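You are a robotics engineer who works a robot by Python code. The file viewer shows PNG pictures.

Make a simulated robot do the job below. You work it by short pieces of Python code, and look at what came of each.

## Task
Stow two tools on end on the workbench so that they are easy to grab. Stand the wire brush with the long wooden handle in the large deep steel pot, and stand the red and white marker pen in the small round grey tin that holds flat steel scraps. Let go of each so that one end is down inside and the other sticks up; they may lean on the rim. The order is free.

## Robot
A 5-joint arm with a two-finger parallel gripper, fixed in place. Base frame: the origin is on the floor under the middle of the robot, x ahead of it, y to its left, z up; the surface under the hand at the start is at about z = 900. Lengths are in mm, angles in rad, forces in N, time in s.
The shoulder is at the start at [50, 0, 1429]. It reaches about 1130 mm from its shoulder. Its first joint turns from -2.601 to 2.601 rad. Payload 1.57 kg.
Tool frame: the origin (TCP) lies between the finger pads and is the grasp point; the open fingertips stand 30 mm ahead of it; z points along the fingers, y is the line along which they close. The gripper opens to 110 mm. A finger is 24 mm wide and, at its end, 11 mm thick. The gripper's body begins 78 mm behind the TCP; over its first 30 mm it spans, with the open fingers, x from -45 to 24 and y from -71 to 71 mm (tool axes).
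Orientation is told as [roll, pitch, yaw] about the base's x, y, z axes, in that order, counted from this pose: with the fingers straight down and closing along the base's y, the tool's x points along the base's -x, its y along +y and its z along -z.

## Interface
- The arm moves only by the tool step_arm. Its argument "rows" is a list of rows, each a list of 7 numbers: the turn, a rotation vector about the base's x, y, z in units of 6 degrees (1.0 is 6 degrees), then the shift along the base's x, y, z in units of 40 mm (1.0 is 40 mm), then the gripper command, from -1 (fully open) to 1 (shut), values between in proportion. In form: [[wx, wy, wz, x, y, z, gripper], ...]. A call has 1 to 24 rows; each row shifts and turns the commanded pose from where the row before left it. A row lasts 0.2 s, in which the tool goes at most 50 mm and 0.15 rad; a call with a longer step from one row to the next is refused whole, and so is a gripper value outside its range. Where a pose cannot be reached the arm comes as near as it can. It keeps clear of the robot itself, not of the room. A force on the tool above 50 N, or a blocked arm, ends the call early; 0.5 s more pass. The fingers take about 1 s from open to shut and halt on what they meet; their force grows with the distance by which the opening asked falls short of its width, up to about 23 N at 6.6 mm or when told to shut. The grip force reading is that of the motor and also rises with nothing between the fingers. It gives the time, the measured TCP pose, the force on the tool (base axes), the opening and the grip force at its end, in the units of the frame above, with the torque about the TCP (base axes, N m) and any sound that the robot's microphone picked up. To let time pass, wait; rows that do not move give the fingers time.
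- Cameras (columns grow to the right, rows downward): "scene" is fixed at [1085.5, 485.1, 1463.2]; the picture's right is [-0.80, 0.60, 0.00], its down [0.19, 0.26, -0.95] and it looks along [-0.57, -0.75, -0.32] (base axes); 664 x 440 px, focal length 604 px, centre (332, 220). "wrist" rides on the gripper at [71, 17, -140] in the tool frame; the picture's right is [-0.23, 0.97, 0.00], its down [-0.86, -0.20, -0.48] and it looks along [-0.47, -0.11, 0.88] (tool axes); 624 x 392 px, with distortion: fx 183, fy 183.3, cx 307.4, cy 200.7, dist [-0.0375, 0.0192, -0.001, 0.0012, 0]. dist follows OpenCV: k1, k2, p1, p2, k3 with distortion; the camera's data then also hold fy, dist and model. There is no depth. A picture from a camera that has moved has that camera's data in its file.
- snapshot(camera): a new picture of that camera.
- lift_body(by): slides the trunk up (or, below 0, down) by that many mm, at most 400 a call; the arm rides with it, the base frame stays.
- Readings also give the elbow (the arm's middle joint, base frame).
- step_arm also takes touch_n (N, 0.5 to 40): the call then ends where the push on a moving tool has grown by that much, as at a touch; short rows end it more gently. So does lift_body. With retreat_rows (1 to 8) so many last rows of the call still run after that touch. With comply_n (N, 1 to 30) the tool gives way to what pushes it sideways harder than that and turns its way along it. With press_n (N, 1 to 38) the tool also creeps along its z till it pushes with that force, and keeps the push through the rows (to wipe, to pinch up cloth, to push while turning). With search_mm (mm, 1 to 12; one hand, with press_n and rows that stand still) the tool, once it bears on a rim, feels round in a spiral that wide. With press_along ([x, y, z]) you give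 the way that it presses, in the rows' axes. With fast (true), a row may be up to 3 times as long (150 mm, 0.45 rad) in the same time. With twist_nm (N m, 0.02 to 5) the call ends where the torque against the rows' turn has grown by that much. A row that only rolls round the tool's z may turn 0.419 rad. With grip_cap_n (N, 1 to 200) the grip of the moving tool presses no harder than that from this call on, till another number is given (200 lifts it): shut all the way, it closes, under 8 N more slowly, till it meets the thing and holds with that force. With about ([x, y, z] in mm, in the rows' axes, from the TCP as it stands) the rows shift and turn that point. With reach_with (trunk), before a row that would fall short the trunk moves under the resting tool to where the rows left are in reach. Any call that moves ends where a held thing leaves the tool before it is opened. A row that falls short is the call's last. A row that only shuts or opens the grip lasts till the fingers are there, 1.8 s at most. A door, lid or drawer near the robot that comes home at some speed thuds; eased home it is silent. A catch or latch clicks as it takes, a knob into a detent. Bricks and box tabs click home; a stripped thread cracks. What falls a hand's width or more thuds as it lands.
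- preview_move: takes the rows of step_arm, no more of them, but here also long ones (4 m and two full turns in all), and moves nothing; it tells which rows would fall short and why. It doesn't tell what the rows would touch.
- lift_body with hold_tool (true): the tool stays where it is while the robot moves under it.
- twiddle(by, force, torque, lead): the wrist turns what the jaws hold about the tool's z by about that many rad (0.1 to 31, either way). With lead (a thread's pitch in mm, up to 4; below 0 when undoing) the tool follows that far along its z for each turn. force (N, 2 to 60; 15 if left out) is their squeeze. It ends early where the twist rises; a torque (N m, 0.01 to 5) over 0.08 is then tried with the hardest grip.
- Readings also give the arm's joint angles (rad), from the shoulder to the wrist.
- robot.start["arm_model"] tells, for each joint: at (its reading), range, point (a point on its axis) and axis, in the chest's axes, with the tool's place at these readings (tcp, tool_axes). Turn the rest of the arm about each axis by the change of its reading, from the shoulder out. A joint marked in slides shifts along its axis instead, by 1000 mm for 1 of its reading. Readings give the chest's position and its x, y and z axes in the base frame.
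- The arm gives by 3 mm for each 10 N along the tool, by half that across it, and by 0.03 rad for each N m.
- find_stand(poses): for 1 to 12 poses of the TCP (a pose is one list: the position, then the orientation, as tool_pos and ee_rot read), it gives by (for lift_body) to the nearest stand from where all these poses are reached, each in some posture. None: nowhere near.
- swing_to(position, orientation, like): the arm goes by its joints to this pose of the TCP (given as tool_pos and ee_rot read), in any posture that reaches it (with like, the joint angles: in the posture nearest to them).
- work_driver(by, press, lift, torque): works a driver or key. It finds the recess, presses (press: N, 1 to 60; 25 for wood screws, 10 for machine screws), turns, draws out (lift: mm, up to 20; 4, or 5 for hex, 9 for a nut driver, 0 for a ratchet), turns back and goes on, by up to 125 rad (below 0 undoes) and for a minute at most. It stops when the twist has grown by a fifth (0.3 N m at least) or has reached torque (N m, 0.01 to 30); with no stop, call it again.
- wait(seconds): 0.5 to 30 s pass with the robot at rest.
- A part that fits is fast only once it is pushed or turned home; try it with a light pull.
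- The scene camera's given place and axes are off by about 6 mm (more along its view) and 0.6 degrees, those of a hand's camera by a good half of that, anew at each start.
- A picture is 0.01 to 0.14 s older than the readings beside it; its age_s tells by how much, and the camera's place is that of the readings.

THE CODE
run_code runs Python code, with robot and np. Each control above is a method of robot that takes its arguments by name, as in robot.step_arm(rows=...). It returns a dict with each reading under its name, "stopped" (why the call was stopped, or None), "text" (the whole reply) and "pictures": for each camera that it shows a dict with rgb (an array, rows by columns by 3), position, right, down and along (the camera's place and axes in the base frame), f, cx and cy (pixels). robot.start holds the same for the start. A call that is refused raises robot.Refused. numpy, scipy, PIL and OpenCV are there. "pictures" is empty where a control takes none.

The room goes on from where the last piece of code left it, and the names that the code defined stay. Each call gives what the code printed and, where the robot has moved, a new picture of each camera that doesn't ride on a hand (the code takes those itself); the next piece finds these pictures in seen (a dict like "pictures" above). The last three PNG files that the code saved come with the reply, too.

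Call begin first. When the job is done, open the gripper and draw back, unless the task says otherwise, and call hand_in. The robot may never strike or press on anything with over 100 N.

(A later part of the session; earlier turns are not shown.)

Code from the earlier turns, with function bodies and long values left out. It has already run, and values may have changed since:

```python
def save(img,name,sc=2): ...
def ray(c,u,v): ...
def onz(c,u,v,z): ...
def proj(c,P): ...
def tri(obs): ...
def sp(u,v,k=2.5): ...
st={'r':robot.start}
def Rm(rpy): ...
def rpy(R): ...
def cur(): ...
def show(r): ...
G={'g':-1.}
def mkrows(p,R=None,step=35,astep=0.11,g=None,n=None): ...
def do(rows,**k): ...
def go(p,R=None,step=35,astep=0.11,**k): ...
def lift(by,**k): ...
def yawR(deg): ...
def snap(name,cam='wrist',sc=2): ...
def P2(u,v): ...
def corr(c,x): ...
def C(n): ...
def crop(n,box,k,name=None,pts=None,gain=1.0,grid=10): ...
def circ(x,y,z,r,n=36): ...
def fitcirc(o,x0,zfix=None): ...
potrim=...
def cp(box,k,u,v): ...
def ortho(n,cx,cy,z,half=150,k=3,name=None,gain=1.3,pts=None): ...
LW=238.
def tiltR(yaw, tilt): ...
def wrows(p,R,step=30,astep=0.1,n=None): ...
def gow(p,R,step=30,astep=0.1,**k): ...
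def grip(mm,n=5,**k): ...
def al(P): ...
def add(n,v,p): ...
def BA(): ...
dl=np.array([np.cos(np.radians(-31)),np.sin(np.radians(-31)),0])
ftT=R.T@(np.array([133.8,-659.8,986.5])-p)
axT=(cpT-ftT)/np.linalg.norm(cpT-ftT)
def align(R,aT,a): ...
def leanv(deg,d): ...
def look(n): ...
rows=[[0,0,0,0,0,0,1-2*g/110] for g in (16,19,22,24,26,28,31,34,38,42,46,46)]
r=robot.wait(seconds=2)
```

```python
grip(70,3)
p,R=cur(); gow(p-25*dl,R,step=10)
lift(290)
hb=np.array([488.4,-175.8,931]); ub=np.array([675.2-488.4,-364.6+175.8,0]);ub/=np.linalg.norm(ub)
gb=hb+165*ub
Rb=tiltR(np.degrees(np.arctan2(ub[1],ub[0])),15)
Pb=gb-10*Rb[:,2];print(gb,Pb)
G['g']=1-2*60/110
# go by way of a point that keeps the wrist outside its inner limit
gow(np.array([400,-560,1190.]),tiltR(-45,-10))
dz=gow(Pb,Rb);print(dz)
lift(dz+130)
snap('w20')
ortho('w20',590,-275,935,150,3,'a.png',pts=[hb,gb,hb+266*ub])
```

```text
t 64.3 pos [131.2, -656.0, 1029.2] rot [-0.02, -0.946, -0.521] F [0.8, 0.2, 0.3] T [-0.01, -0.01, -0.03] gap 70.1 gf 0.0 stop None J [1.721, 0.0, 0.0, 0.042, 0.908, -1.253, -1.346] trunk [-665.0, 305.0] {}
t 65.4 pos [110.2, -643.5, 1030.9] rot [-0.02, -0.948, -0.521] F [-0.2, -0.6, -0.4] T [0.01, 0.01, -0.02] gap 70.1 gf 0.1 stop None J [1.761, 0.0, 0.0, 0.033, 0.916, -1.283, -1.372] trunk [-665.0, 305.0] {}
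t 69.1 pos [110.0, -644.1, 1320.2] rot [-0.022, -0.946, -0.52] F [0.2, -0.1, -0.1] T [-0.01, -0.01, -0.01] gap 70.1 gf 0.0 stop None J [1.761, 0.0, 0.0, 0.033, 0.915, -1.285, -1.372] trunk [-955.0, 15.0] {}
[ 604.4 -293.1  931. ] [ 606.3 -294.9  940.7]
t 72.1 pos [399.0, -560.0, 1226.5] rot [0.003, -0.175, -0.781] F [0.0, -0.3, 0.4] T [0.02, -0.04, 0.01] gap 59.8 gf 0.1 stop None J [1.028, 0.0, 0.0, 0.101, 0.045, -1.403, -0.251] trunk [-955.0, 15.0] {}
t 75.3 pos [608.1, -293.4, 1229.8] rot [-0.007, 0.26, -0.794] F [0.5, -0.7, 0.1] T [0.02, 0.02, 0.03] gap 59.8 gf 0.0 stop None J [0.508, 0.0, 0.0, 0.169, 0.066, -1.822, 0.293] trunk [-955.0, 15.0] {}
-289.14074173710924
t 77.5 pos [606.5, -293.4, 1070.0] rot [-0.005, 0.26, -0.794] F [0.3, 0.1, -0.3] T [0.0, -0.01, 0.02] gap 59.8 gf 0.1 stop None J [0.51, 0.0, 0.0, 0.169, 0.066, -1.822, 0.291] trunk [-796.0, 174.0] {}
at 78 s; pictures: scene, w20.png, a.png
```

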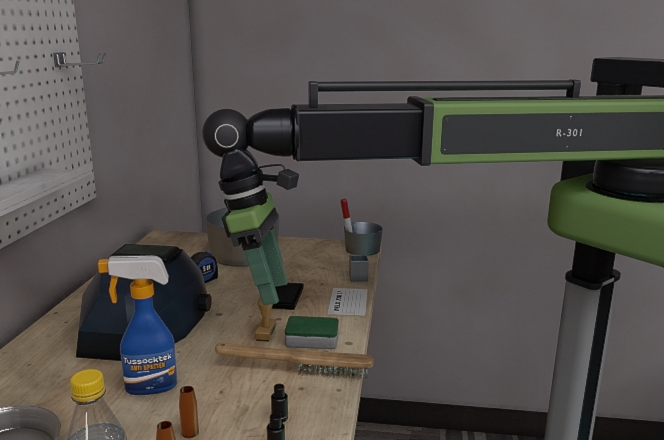

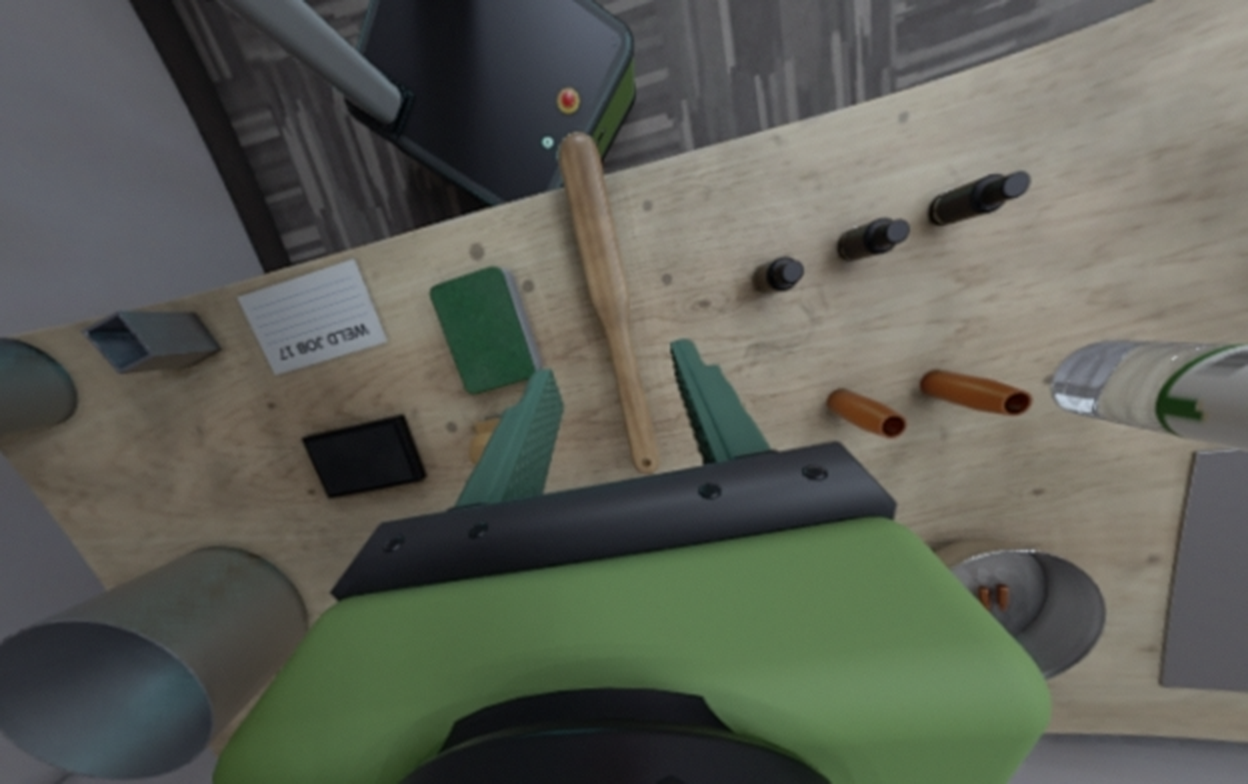

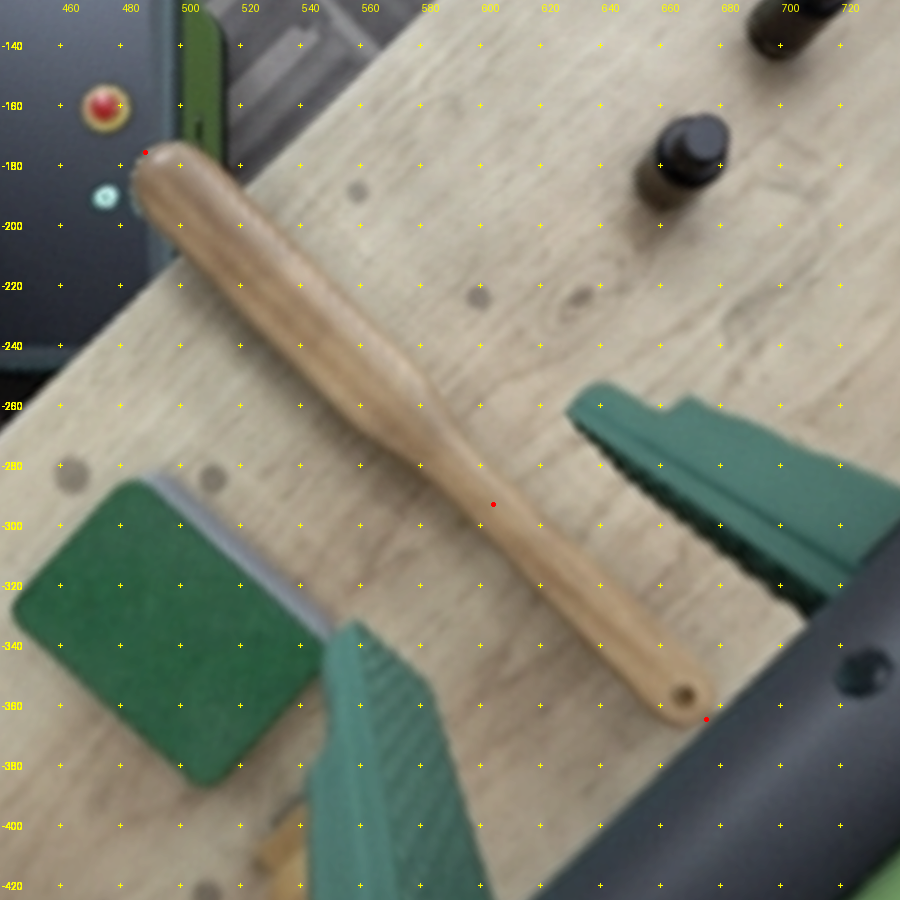

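```python
lift(-70)
r=robot.wait(seconds=1.5);st['r']=r
snap('w21')
ortho('w21',590,-275,935,150,3,'a.png',pts=[hb,gb,hb+266*ub,cur()[0]+10*cur()[1][:,2]])
```

```text
t 78.8 pos [606.2, -293.5, 1000.1] rot [-0.005, 0.26, -0.794] F [-0.4, -0.7, -0.7] T [0.04, -0.03, 0.01] gap 59.8 gf 0.1 stop None J [0.51, 0.0, 0.0, 0.169, 0.068, -1.824, 0.291] trunk [-726.0, 244.0] {}
at 80 s; pictures: scene, w21.png, a.png
```

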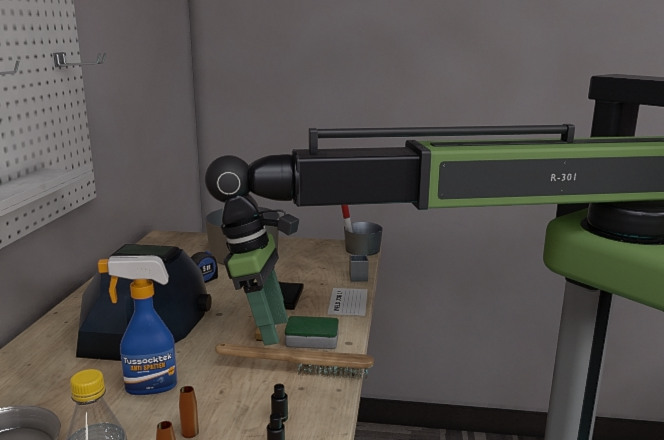

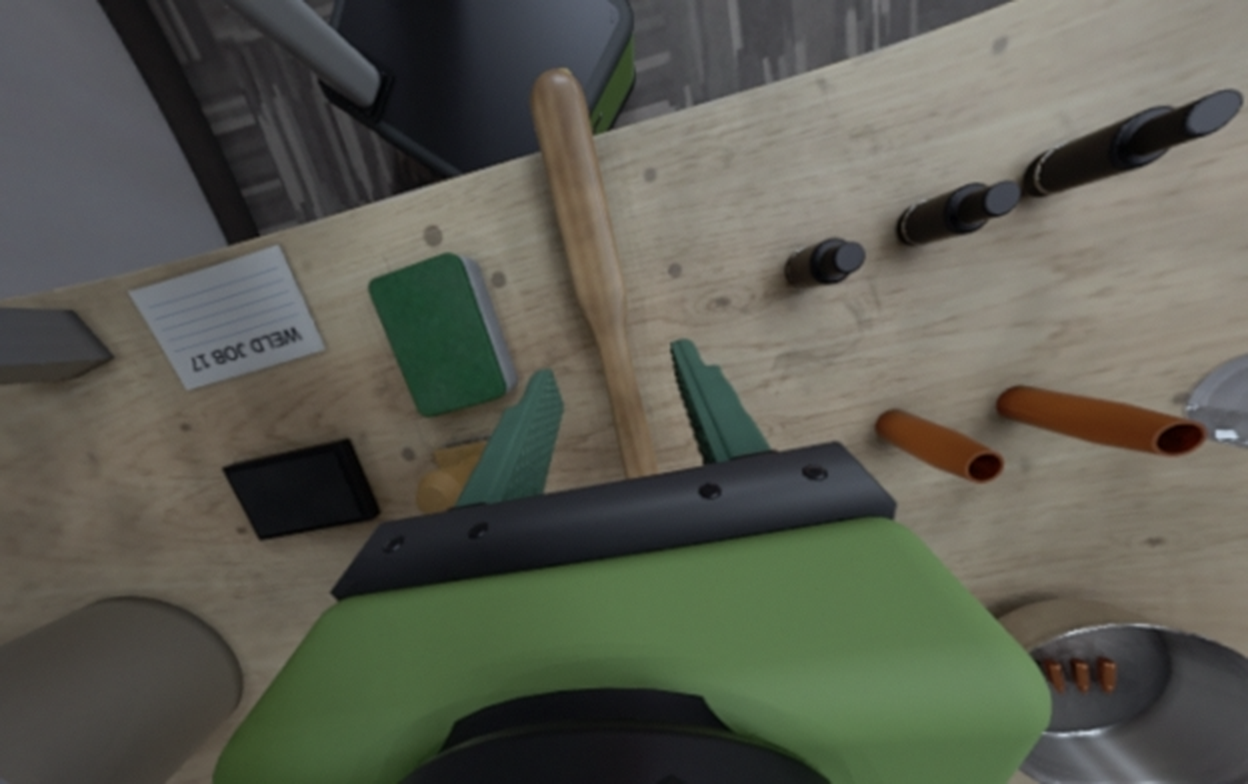

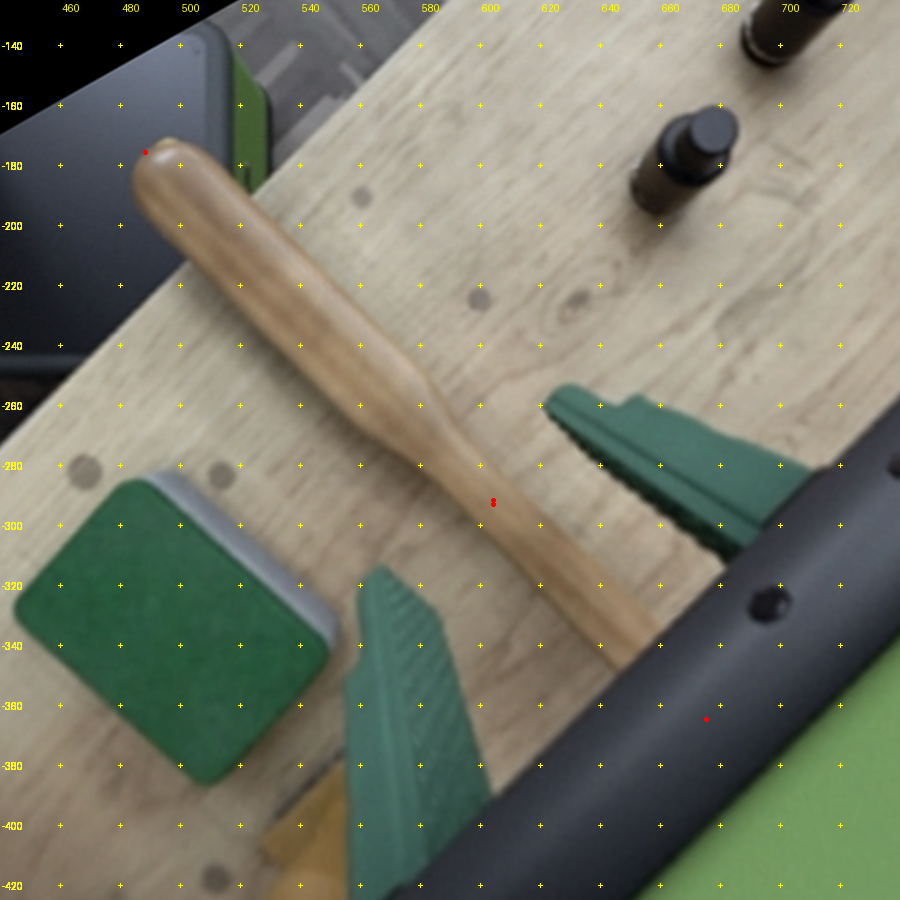

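```python
lift(941-cur()[0][2],touch_n=3)
snap('w22');snap('s22','scene')
crop('s22',(190,270,390,390),6,'a.png',None,1.4)
```

```text
t 84.6 pos [606.2, -293.0, 942.0] rot [-0.007, 0.26, -0.794] F [-0.2, -0.6, 0.1] T [-0.01, 0.0, 0.04] gap 59.8 gf 0.1 stop None J [0.51, 0.0, 0.0, 0.168, 0.066, -1.824, 0.291] trunk [-666.0, 304.0] {}
at 85 s; pictures: scene, w22.png, s22.png, a.png
```

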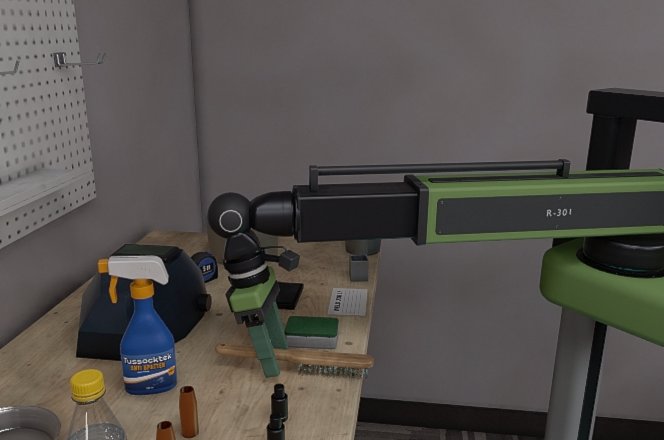

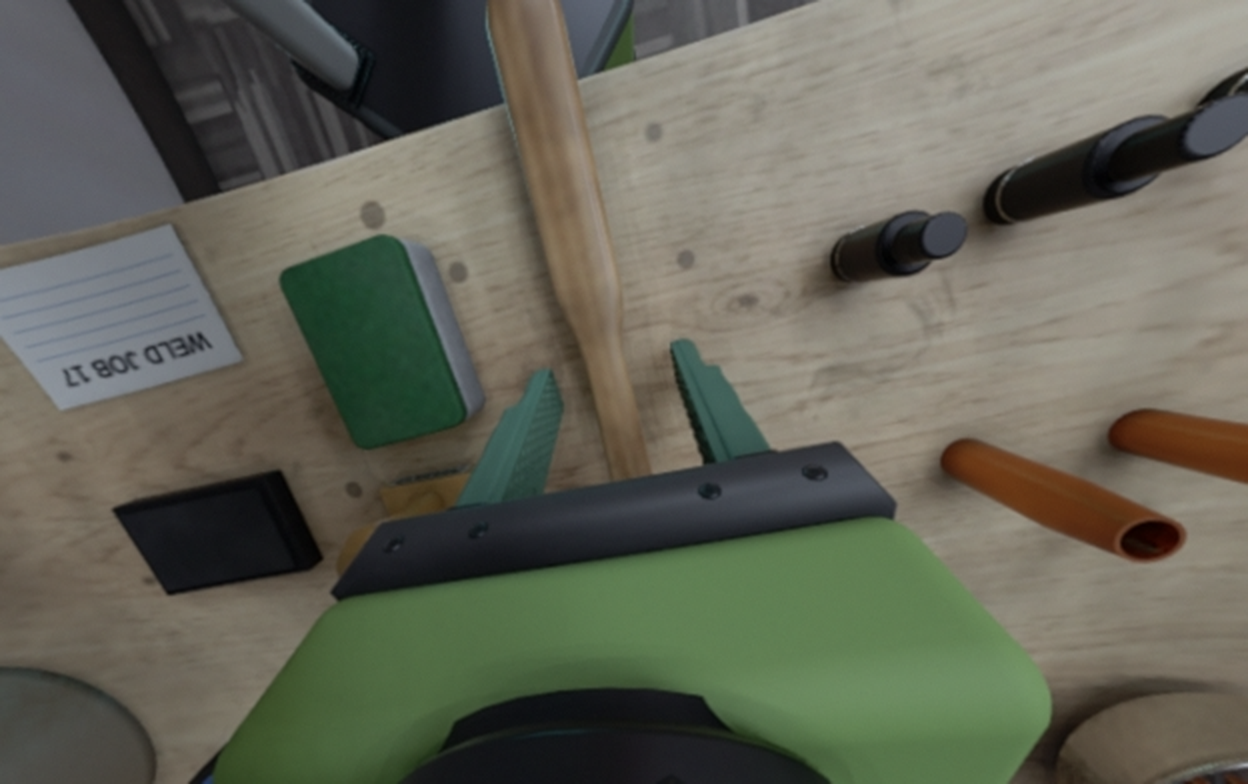

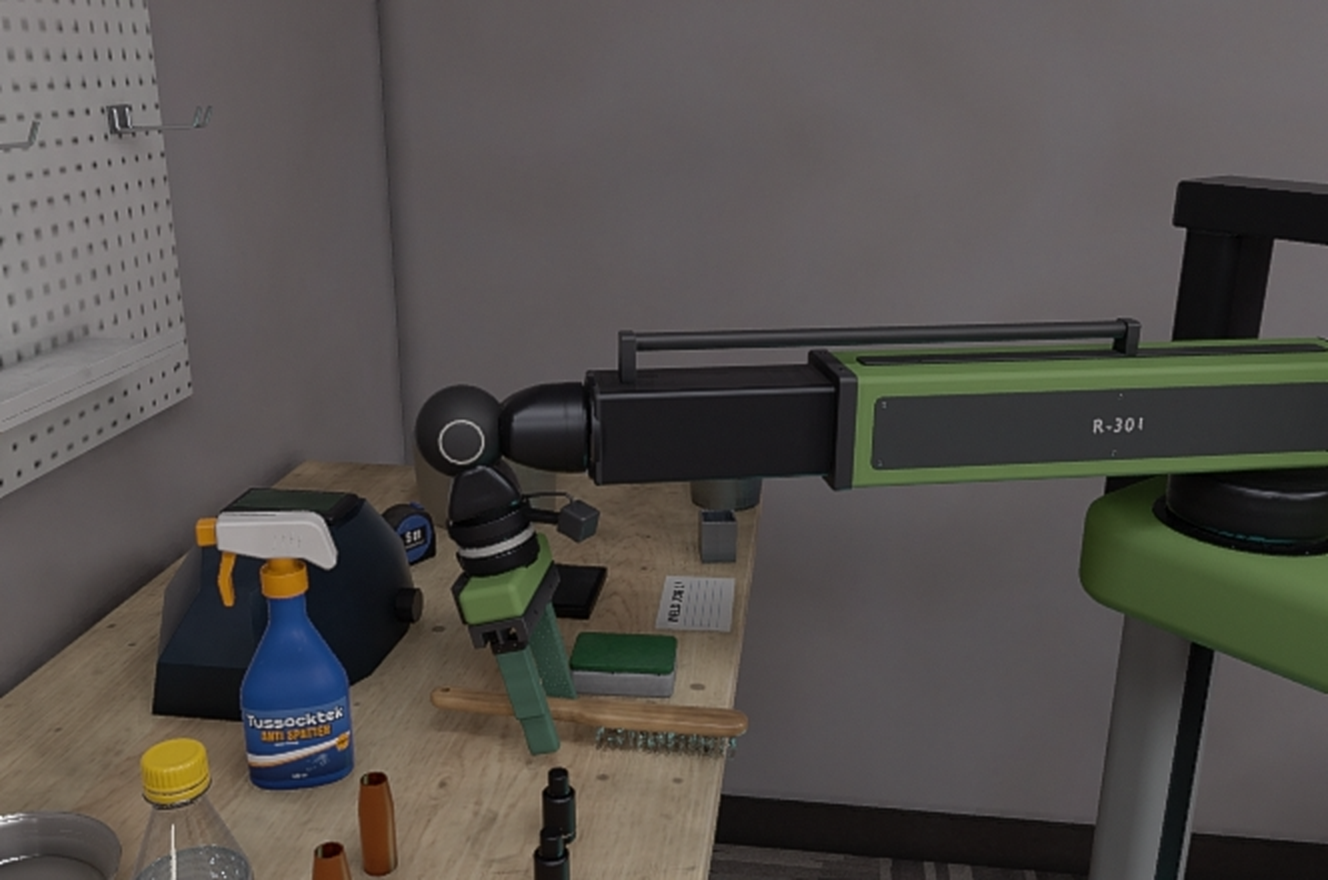

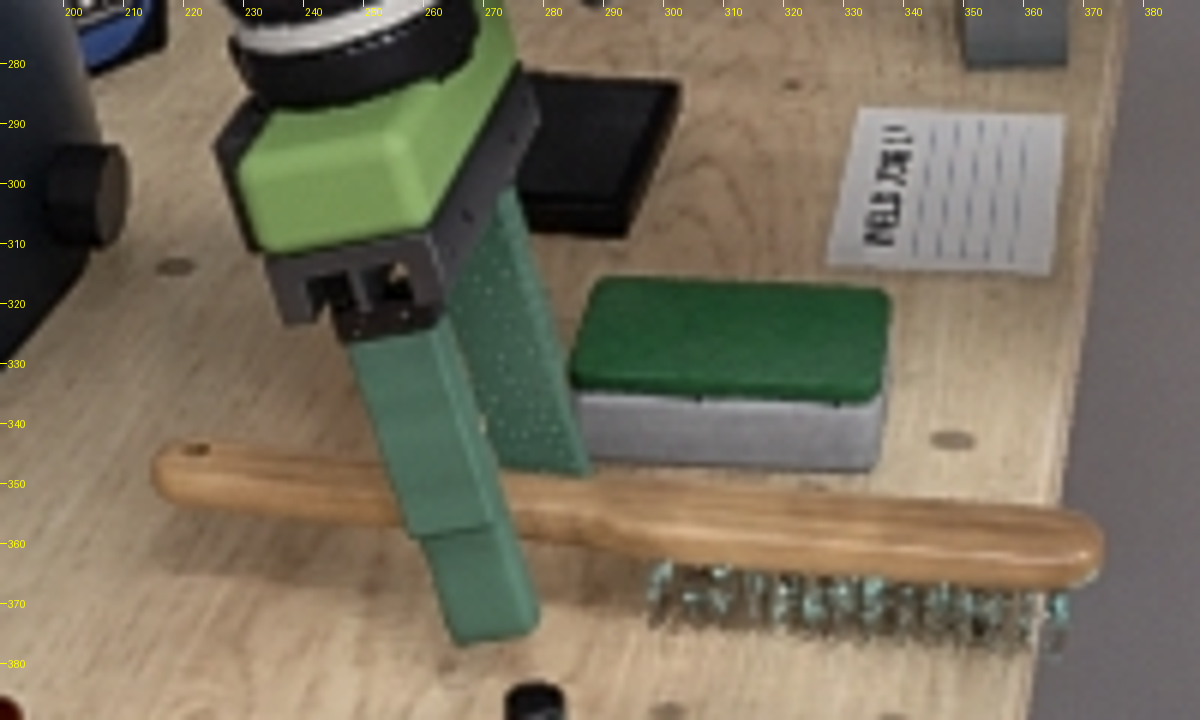

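```python
r=robot.wait(seconds=1);st['r']=r;F0=np.array(r['mean force']);print(F0.round(2).tolist(),r['torque'])
do([[0,0,0,0,0,0,1-2*g/110] for g in (48,38,30,25,22)])
grip(0,6,grip_cap_n=200)
pg,Rg=cur()
snap('w23')
lift(50)
r=robot.wait(seconds=2);st['r']=r;print(r['mean force'],r['torque'])
snap('w24');snap('s24','scene')
crop('s24',(190,250,390,390),6,'a.png',None,1.4)
```

```text
[-0.02, 0.11, 0.15] [-0.01, -0.01, -0.01]
t 87.4 pos [606.6, -293.0, 941.8] rot [-0.005, 0.258, -0.794] F [-0.5, -0.2, 0.7] T [-0.02, -0.03, -0.01] gap 21.8 gf 0.0 stop None J [0.51, 0.0, 0.0, 0.168, 0.066, -1.822, 0.291] trunk [-666.0, 304.0] {}
t 89.0 pos [606.7, -293.1, 941.5] rot [-0.008, 0.265, -0.793] F [0.7, 0.6, 0.1] T [-0.06, -0.05, -0.01] gap 19.1 gf 23.1 stop None J [0.51, 0.0, 0.0, 0.169, 0.068, -1.829, 0.291] trunk [-666.0, 304.0] {}
t 90.4 pos [608.6, -292.5, 991.4] rot [-0.009, 0.267, -0.796] F [0.6, -1.4, -0.8] T [-0.06, -0.04, -0.01] gap 19.1 gf 22.6 stop None J [0.51, 0.0, 0.0, 0.171, 0.068, -1.829, 0.293] trunk [-716.0, 254.0] {}
[-0.3, 0.17, -1.16] [-0.06, -0.04, 0.01]
at 92 s; pictures: scene, w24.png, s24.png, a.png
```

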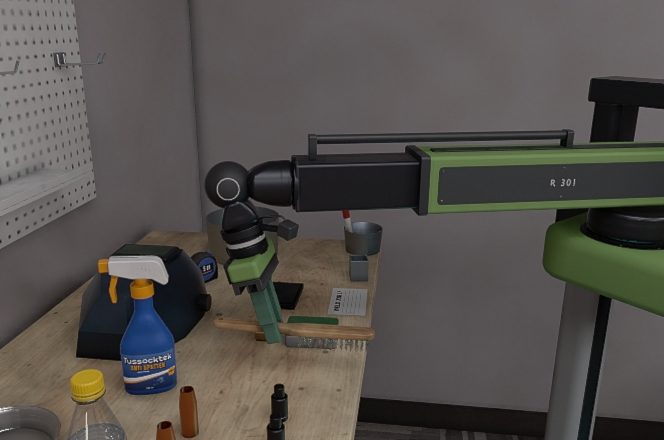

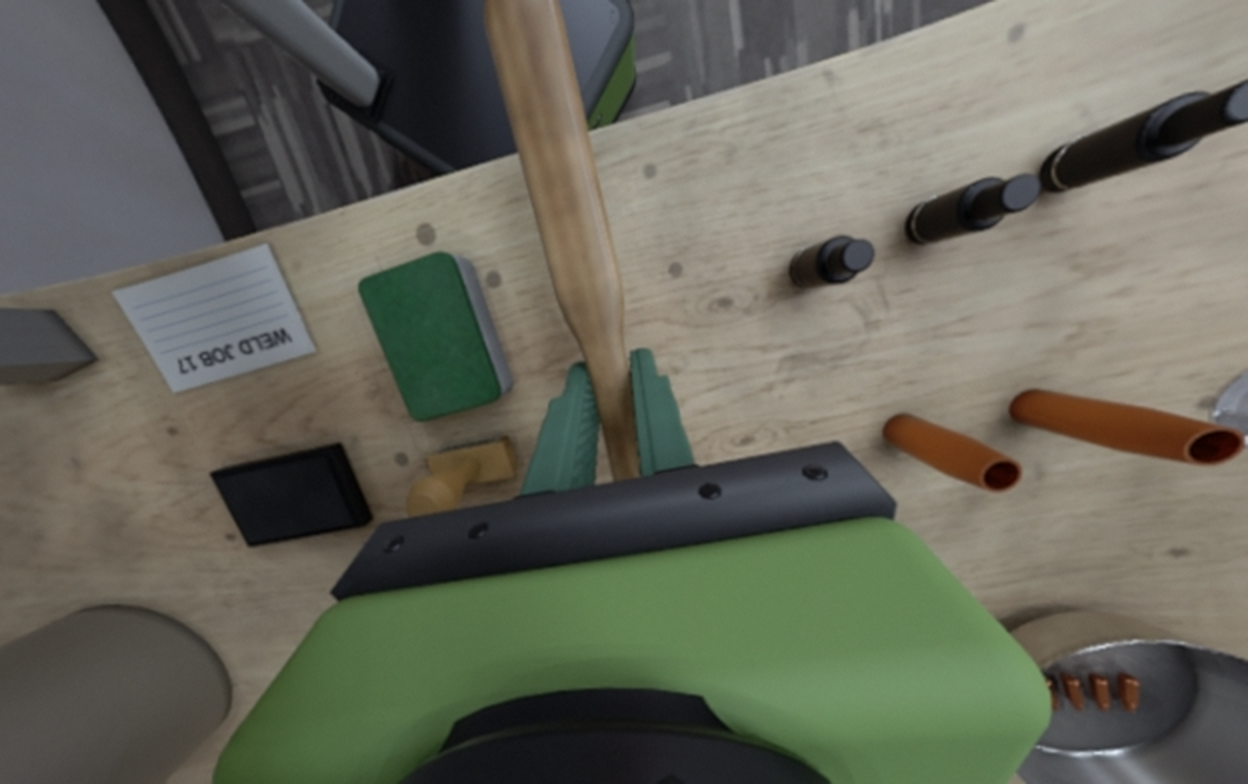

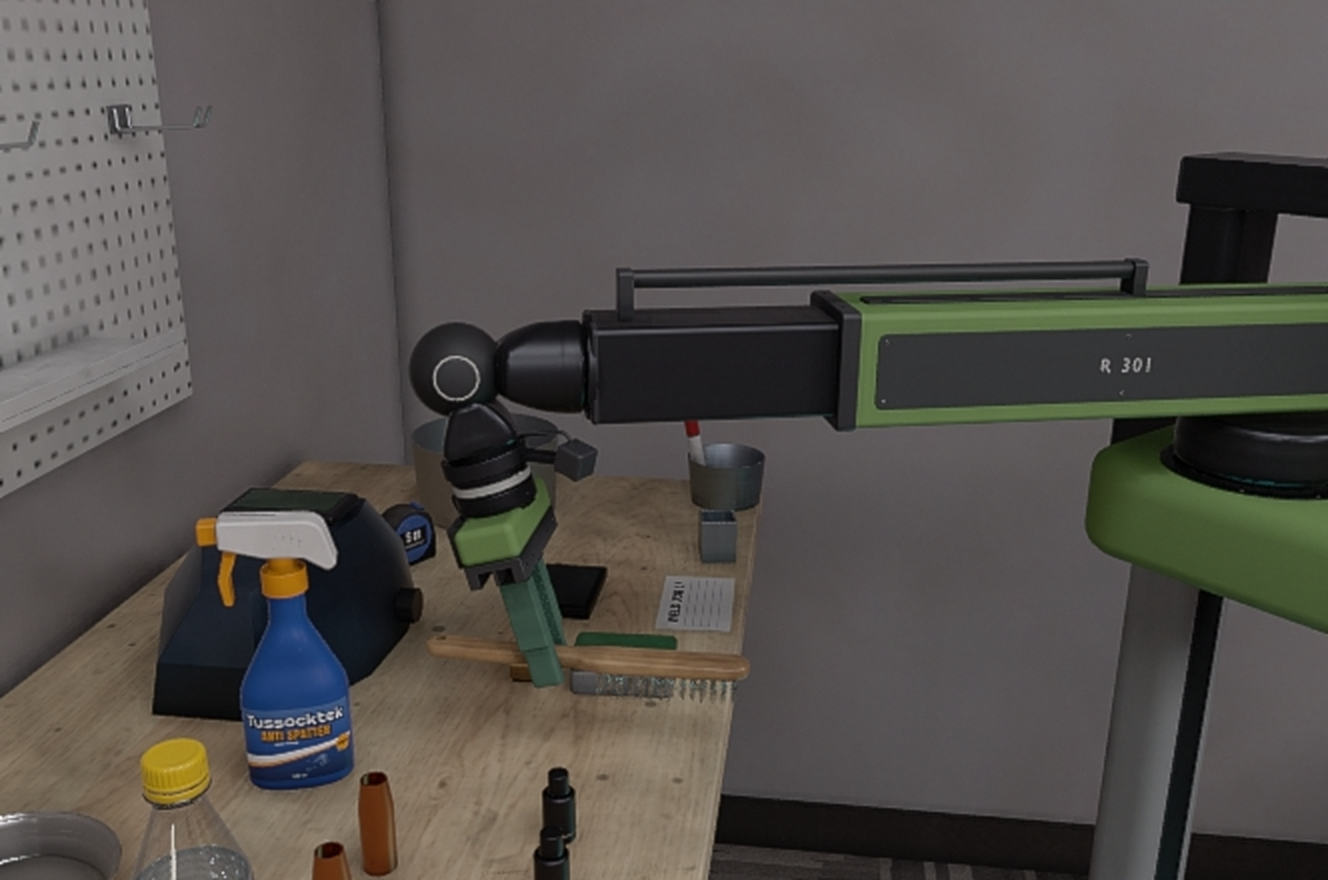

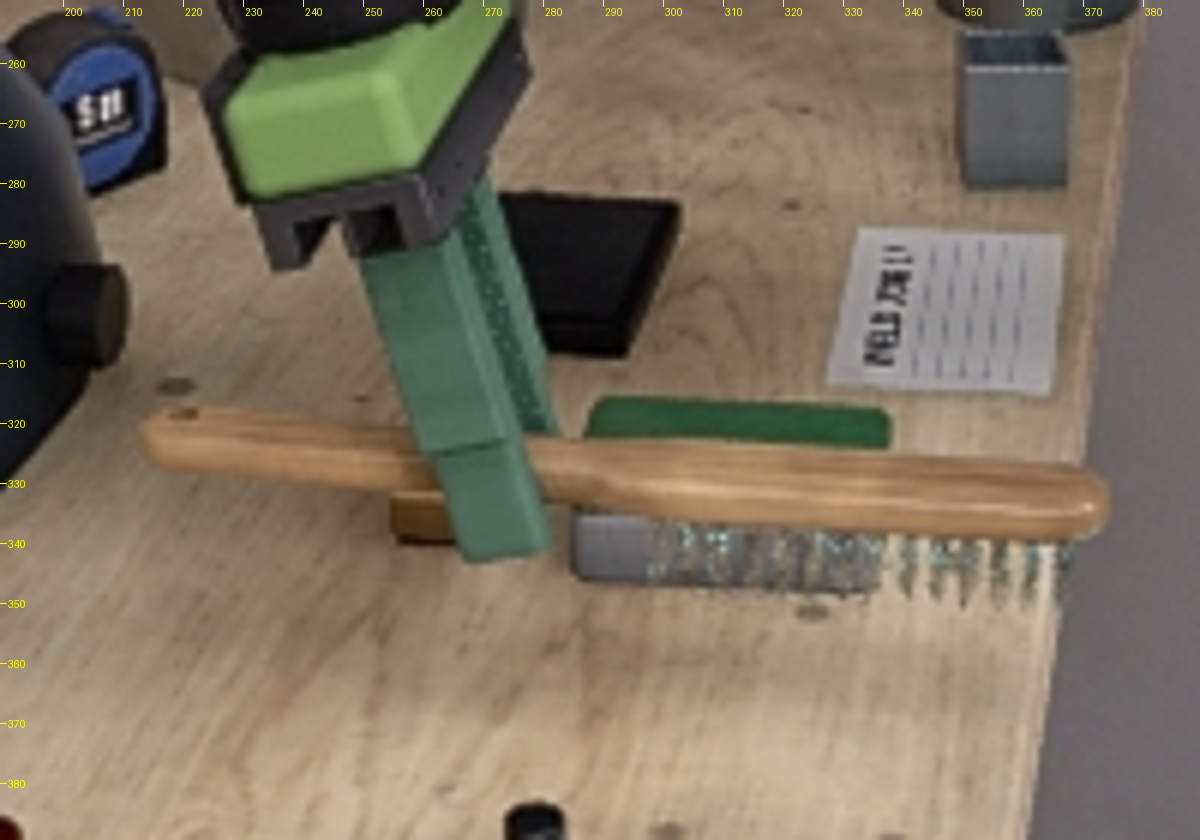

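```python
po=[('s0',[sp(516,545),sp(698,541),sp(608,516),sp(608,569)]),('w2',[P2(657,432),P2(575,357),P2(535,366),P2(630,379),P2(548,491),P2(640,473)]),('w3',[P2(878,385),P2(810,328),P2(704,425),P2(855,343)]),('w4',[P2(1128,402),P2(1030,339),P2(940,366),P2(1050,503),P2(1100,357)]),('w5',[P2(288,378),P2(350,323),P2(420,352),P2(380,471),P2(310,430)])]
potrim=fitcirc(po,potrim)
hb=np.array([489.5,-177,932.])
toT=lambda P: Rg.T@(P-pg)
BT={'tip':toT(hb),'b0':toT(hb+8*ub+[0,0,-31.5]),'b1':toT(hb+123*ub+[0,0,-31.5]),'end':toT(hb+265*ub)}
aT=Rg.T@ub; print(BT)
db=np.array([np.cos(np.radians(-37)),np.sin(np.radians(-37)),0])
Rq=align(tiltR(-37,-54),aT,leanv(20,db));print(np.degrees(rpy(Rq)))
pc=np.array([potrim[0],potrim[1],0])
b0=pc+44*db+[0,0,903]
Pq=b0-Rq@BT['b0'];print(Pq,Pq-LW*Rq[:,2])
for k,v in BT.items():
    P=Pq+Rq@v;print(k,P,(P-pc)@db)
lift(243)
p,R=cur()
gow(np.array([450,-520,p[2]]),R,step=25)
rows,dz=wrows(Pq,Rq,22,0.07);print(len(rows),dz)
print(robot.preview_move(rows=[[float(x) for x in q] for q in rows[:24]])['text'])
```

```text
[ 372.  -801.   997.3   90.1] [-0.6  0.7  0.7 -1.3  0.2 -0.5 -1.6 -0.8  0.6  0.9  0.6  0.5  0.4 -0.1
  0.1  1.7  0.2 -1.4 -0.3 -0.6  0.2 -0.7  0.4  0.2]
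{'tip': array([156.7,  -1.6,  52.4]), 'b0': array([140.7,  -1.4,  80.7]), 'b1': array([29.8, -1.3, 50.6]), 'end': array([-99. ,  -1.6, -17. ])}
[  0.  -54.8 -37. ]
[ 420.1 -835.6 1064.5] [ 264.7 -718.5 1201.7]
tip [ 381.2 -808.3  906.3] 11.664403823723463
b0 [ 407.2 -827.5  903. ] 44.00000000000002
b1 [ 438.6 -851.2 1011.1] 83.33231648245196
end [ 453.6 -862.8 1155.3] 102.29974180502573
t 95.6 pos [607.6, -294.1, 1235.2] rot [-0.01, 0.265, -0.792] F [-0.2, 0.5, -1.1] T [-0.08, -0.07, -0.01] gap 19.1 gf 22.8 stop None J [0.51, 0.0, 0.0, 0.171, 0.066, -1.827, 0.291] trunk [-959.0, 11.0] {}
t 98.6 pos [450.6, -518.6, 1233.7] rot [-0.01, 0.263, -0.792] F [0.8, -0.3, -1.2] T [-0.05, -0.07, 0.01] gap 19.1 gf 22.6 stop None J [0.901, 0.0, 0.0, 0.197, -0.038, -1.833, -0.113] trunk [-959.0, 11.0] {}
18 -261.8460362393014
every row is in reach
at 99 s; pictures: scene
```

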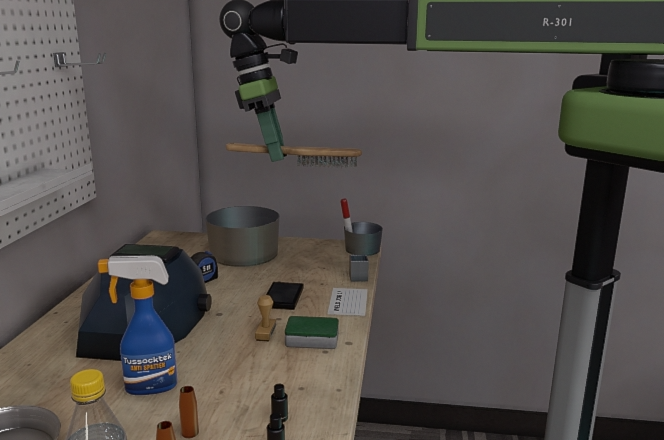

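```python
dz=gow(Pq,Rq,22,0.07);print(dz)
lift(dz+115)
def lookb(n):
    snap('w'+n); snap('s'+n,'scene'); p,R=cur()
    pts=np.array([p+R@v for v in BT.values()])
    for k,P in zip(BT,pts): print(k,P,round((P-pc)@db,1))
    print('lean',np.degrees(np.arccos((R@aT)[2])))
    crop('s'+n,(170,90,330,280),6,'a.png',np.vstack([pts,circ(*potrim)]),1.5)
    crop('w'+n,(100,0,480,260),3,'b.png',np.vstack([pts,circ(*potrim)]),1.5,20)
lookb('25')
```

```text
t 103.0 pos [418.1, -836.6, 1326.1] rot [0.017, -0.955, -0.656] F [0.4, 0.5, -1.4] T [0.02, 0.02, 0.0] gap 19.1 gf 22.8 stop None J [1.285, 0.0, 0.0, 0.232, 0.707, -0.864, -0.908] trunk [-959.0, 11.0] {}
-261.57762494422377
t 105.2 pos [419.4, -837.2, 1180.8] rot [0.02, -0.955, -0.657] F [-0.4, -0.5, -0.4] T [-0.02, -0.04, 0.0] gap 19.1 gf 22.9 stop None J [1.285, 0.0, 0.0, 0.232, 0.707, -0.864, -0.908] trunk [-813.0, 157.0] {}
tip [ 381.3 -808.5 1022.6] 11.9
b0 [ 407.3 -827.6 1019.3] 44.2
b1 [ 438.3 -852.2 1127.3] 83.7
end [ 452.6 -865.2 1271.5] 102.9
lean 20.10330187974582
at 105 s; pictures: scene, s25.png, a.png, b.png
```

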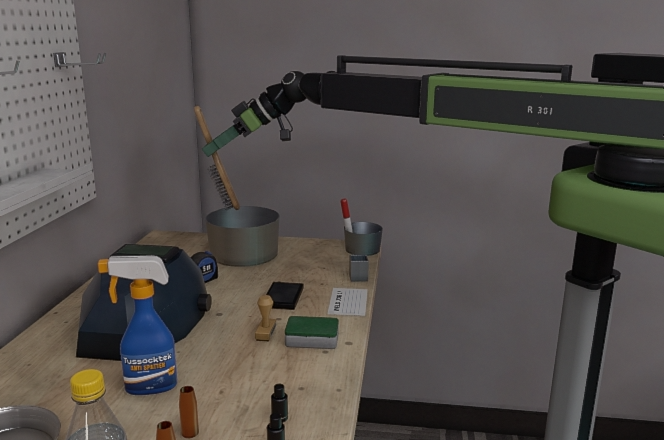

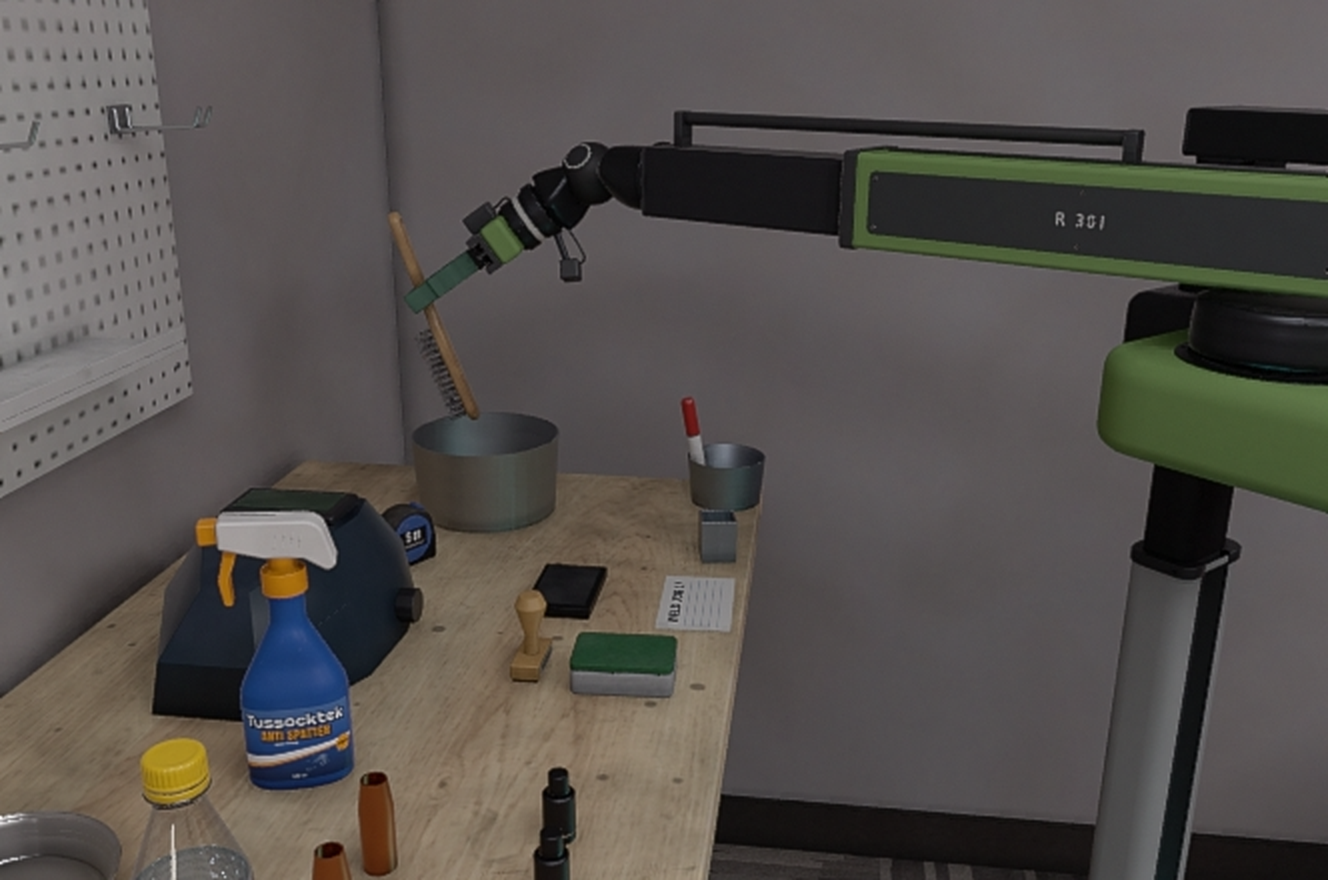

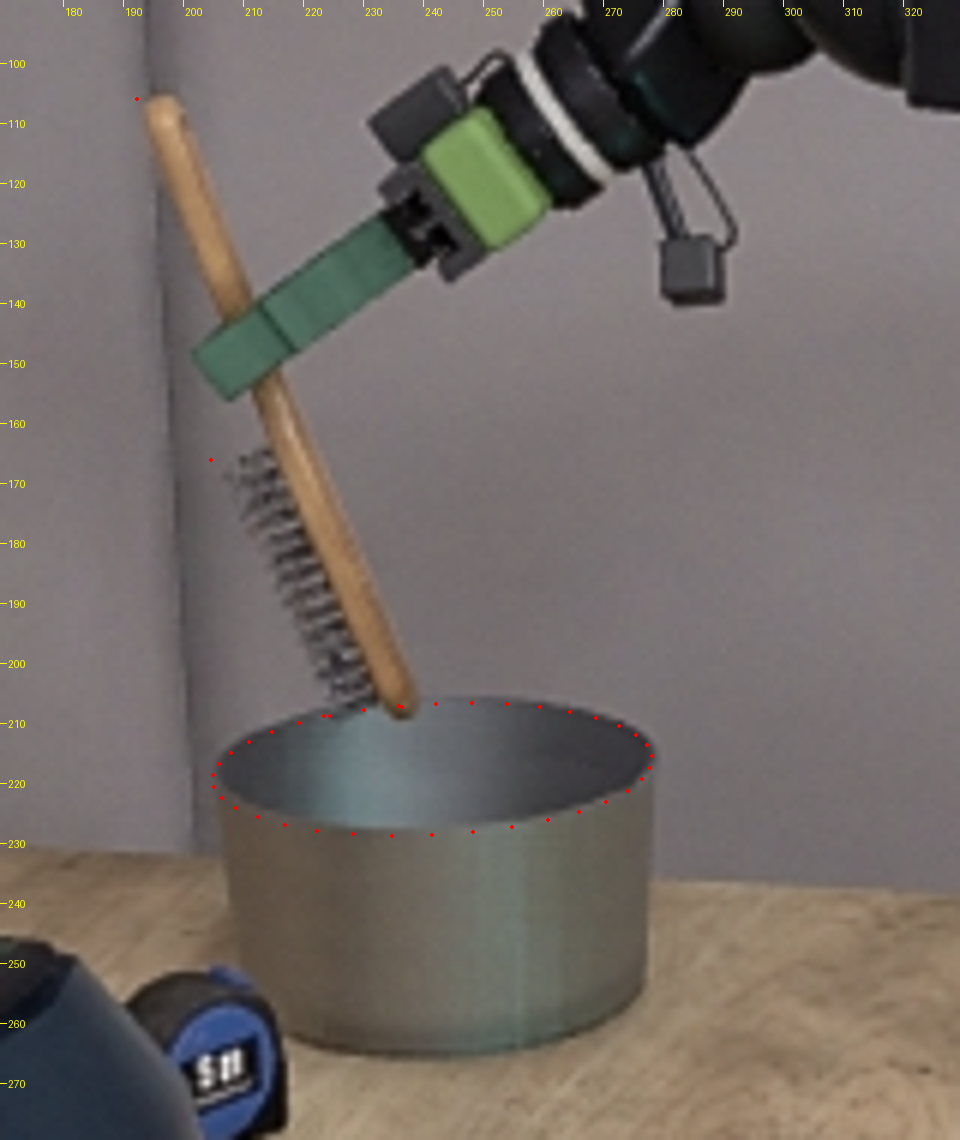

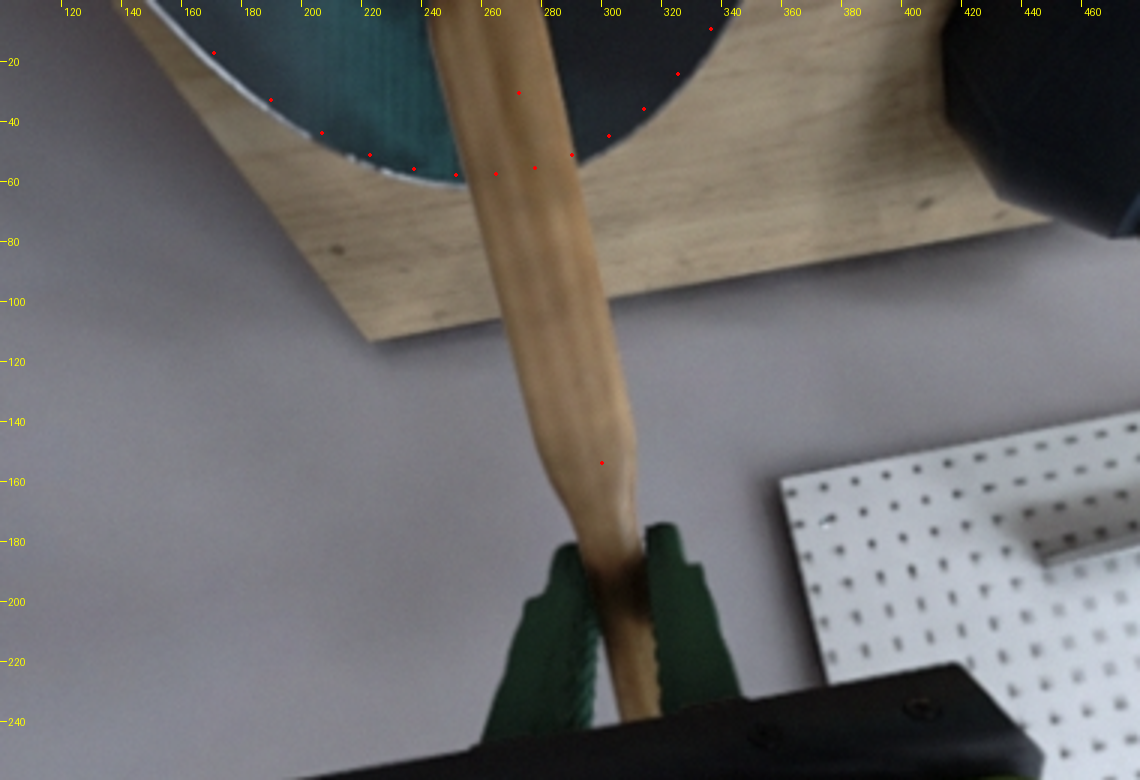

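```python
p,R=cur(); c=C('s25')
nrm=np.cross(db,[0,0,1])
def onplane(c,u,v,P0):
    d=ray(c,u,v); return c['position']+d*((P0-c['position'])@nrm)/(d@nrm)
act={k:onplane(c,*q,p) for k,q in {'tip':(236.5,208.8),'b0':(224.5,208.7),'b1':(206.8,168),'end':(196.5,105.5)}.items()}
print('fingertip check',onplane(c,204.7,152.3,p+20*R[:,1]),p+20*R[:,1]+30*R[:,2])
for k in act: print(k,act[k],(act[k]-pc)@db); BT[k]=R.T@(act[k]-p)
aT=(BT['end']-BT['tip']);print(np.linalg.norm(aT));aT/=np.linalg.norm(aT)
print('lean',np.degrees(np.arccos((R@aT)[2])),'face',np.degrees(np.arctan2((act['b1']-act['b0'])@db,(act['b1']-act['b0'])[2])))
Rq=align(tiltR(-37,-52),aT,leanv(21,db));print(np.degrees(rpy(Rq)))
b0=pc+46*db+[0,0,903]
Pq=b0-Rq@BT['b0']
dz=gow(Pq,Rq,8,0.02);print(dz)
lift(dz+22,touch_n=2)
lookb('26')
```

```text
fingertip check [ 445.3 -831.7 1165.5] [ 451.1 -835.6 1163.7]
tip [ 381.6 -808.7 1018.9] 12.211320714357967
b0 [ 405.2 -826.5 1019.4] 41.86908361597121
b1 [ 434.6 -848.7 1122.7] 78.6360024480294
end [ 445.8 -857.1 1272.9] 92.60214133976628
266.38339518708267
lean 17.564915370775967 face 19.57942913010981
[  0.8 -51.3 -37.8]
t 106.5 pos [427.8, -845.2, 1169.7] rot [0.008, -0.891, -0.654] F [-1.6, -0.2, -1.4] T [0.0, -0.03, -0.01] gap 19.1 gf 22.9 stop None J [1.265, 0.0, 0.0, 0.25, 0.625, -0.885, -0.845] trunk [-813.0, 157.0] {}
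-106.62993390968518
t 112.2 pos [430.3, -845.6, 1084.3] rot [0.008, -0.891, -0.654] F [0.6, -0.2, -0.6] T [0.01, -0.05, -0.03] gap 19.1 gf 23.0 stop None J [1.265, 0.0, 0.0, 0.25, 0.625, -0.885, -0.845] trunk [-728.0, 242.0] {}
tip [ 383.8 -811.5  925.8] 15.7
b0 [ 407.4 -829.5  924.3] 45.3
b1 [ 442.2 -855.2 1025.2] 88.6
end [ 461.5 -868.7 1174.1] 112.2
lean 21.23787531829033
at 112 s; pictures: scene, s26.png, a.png, b.png
```

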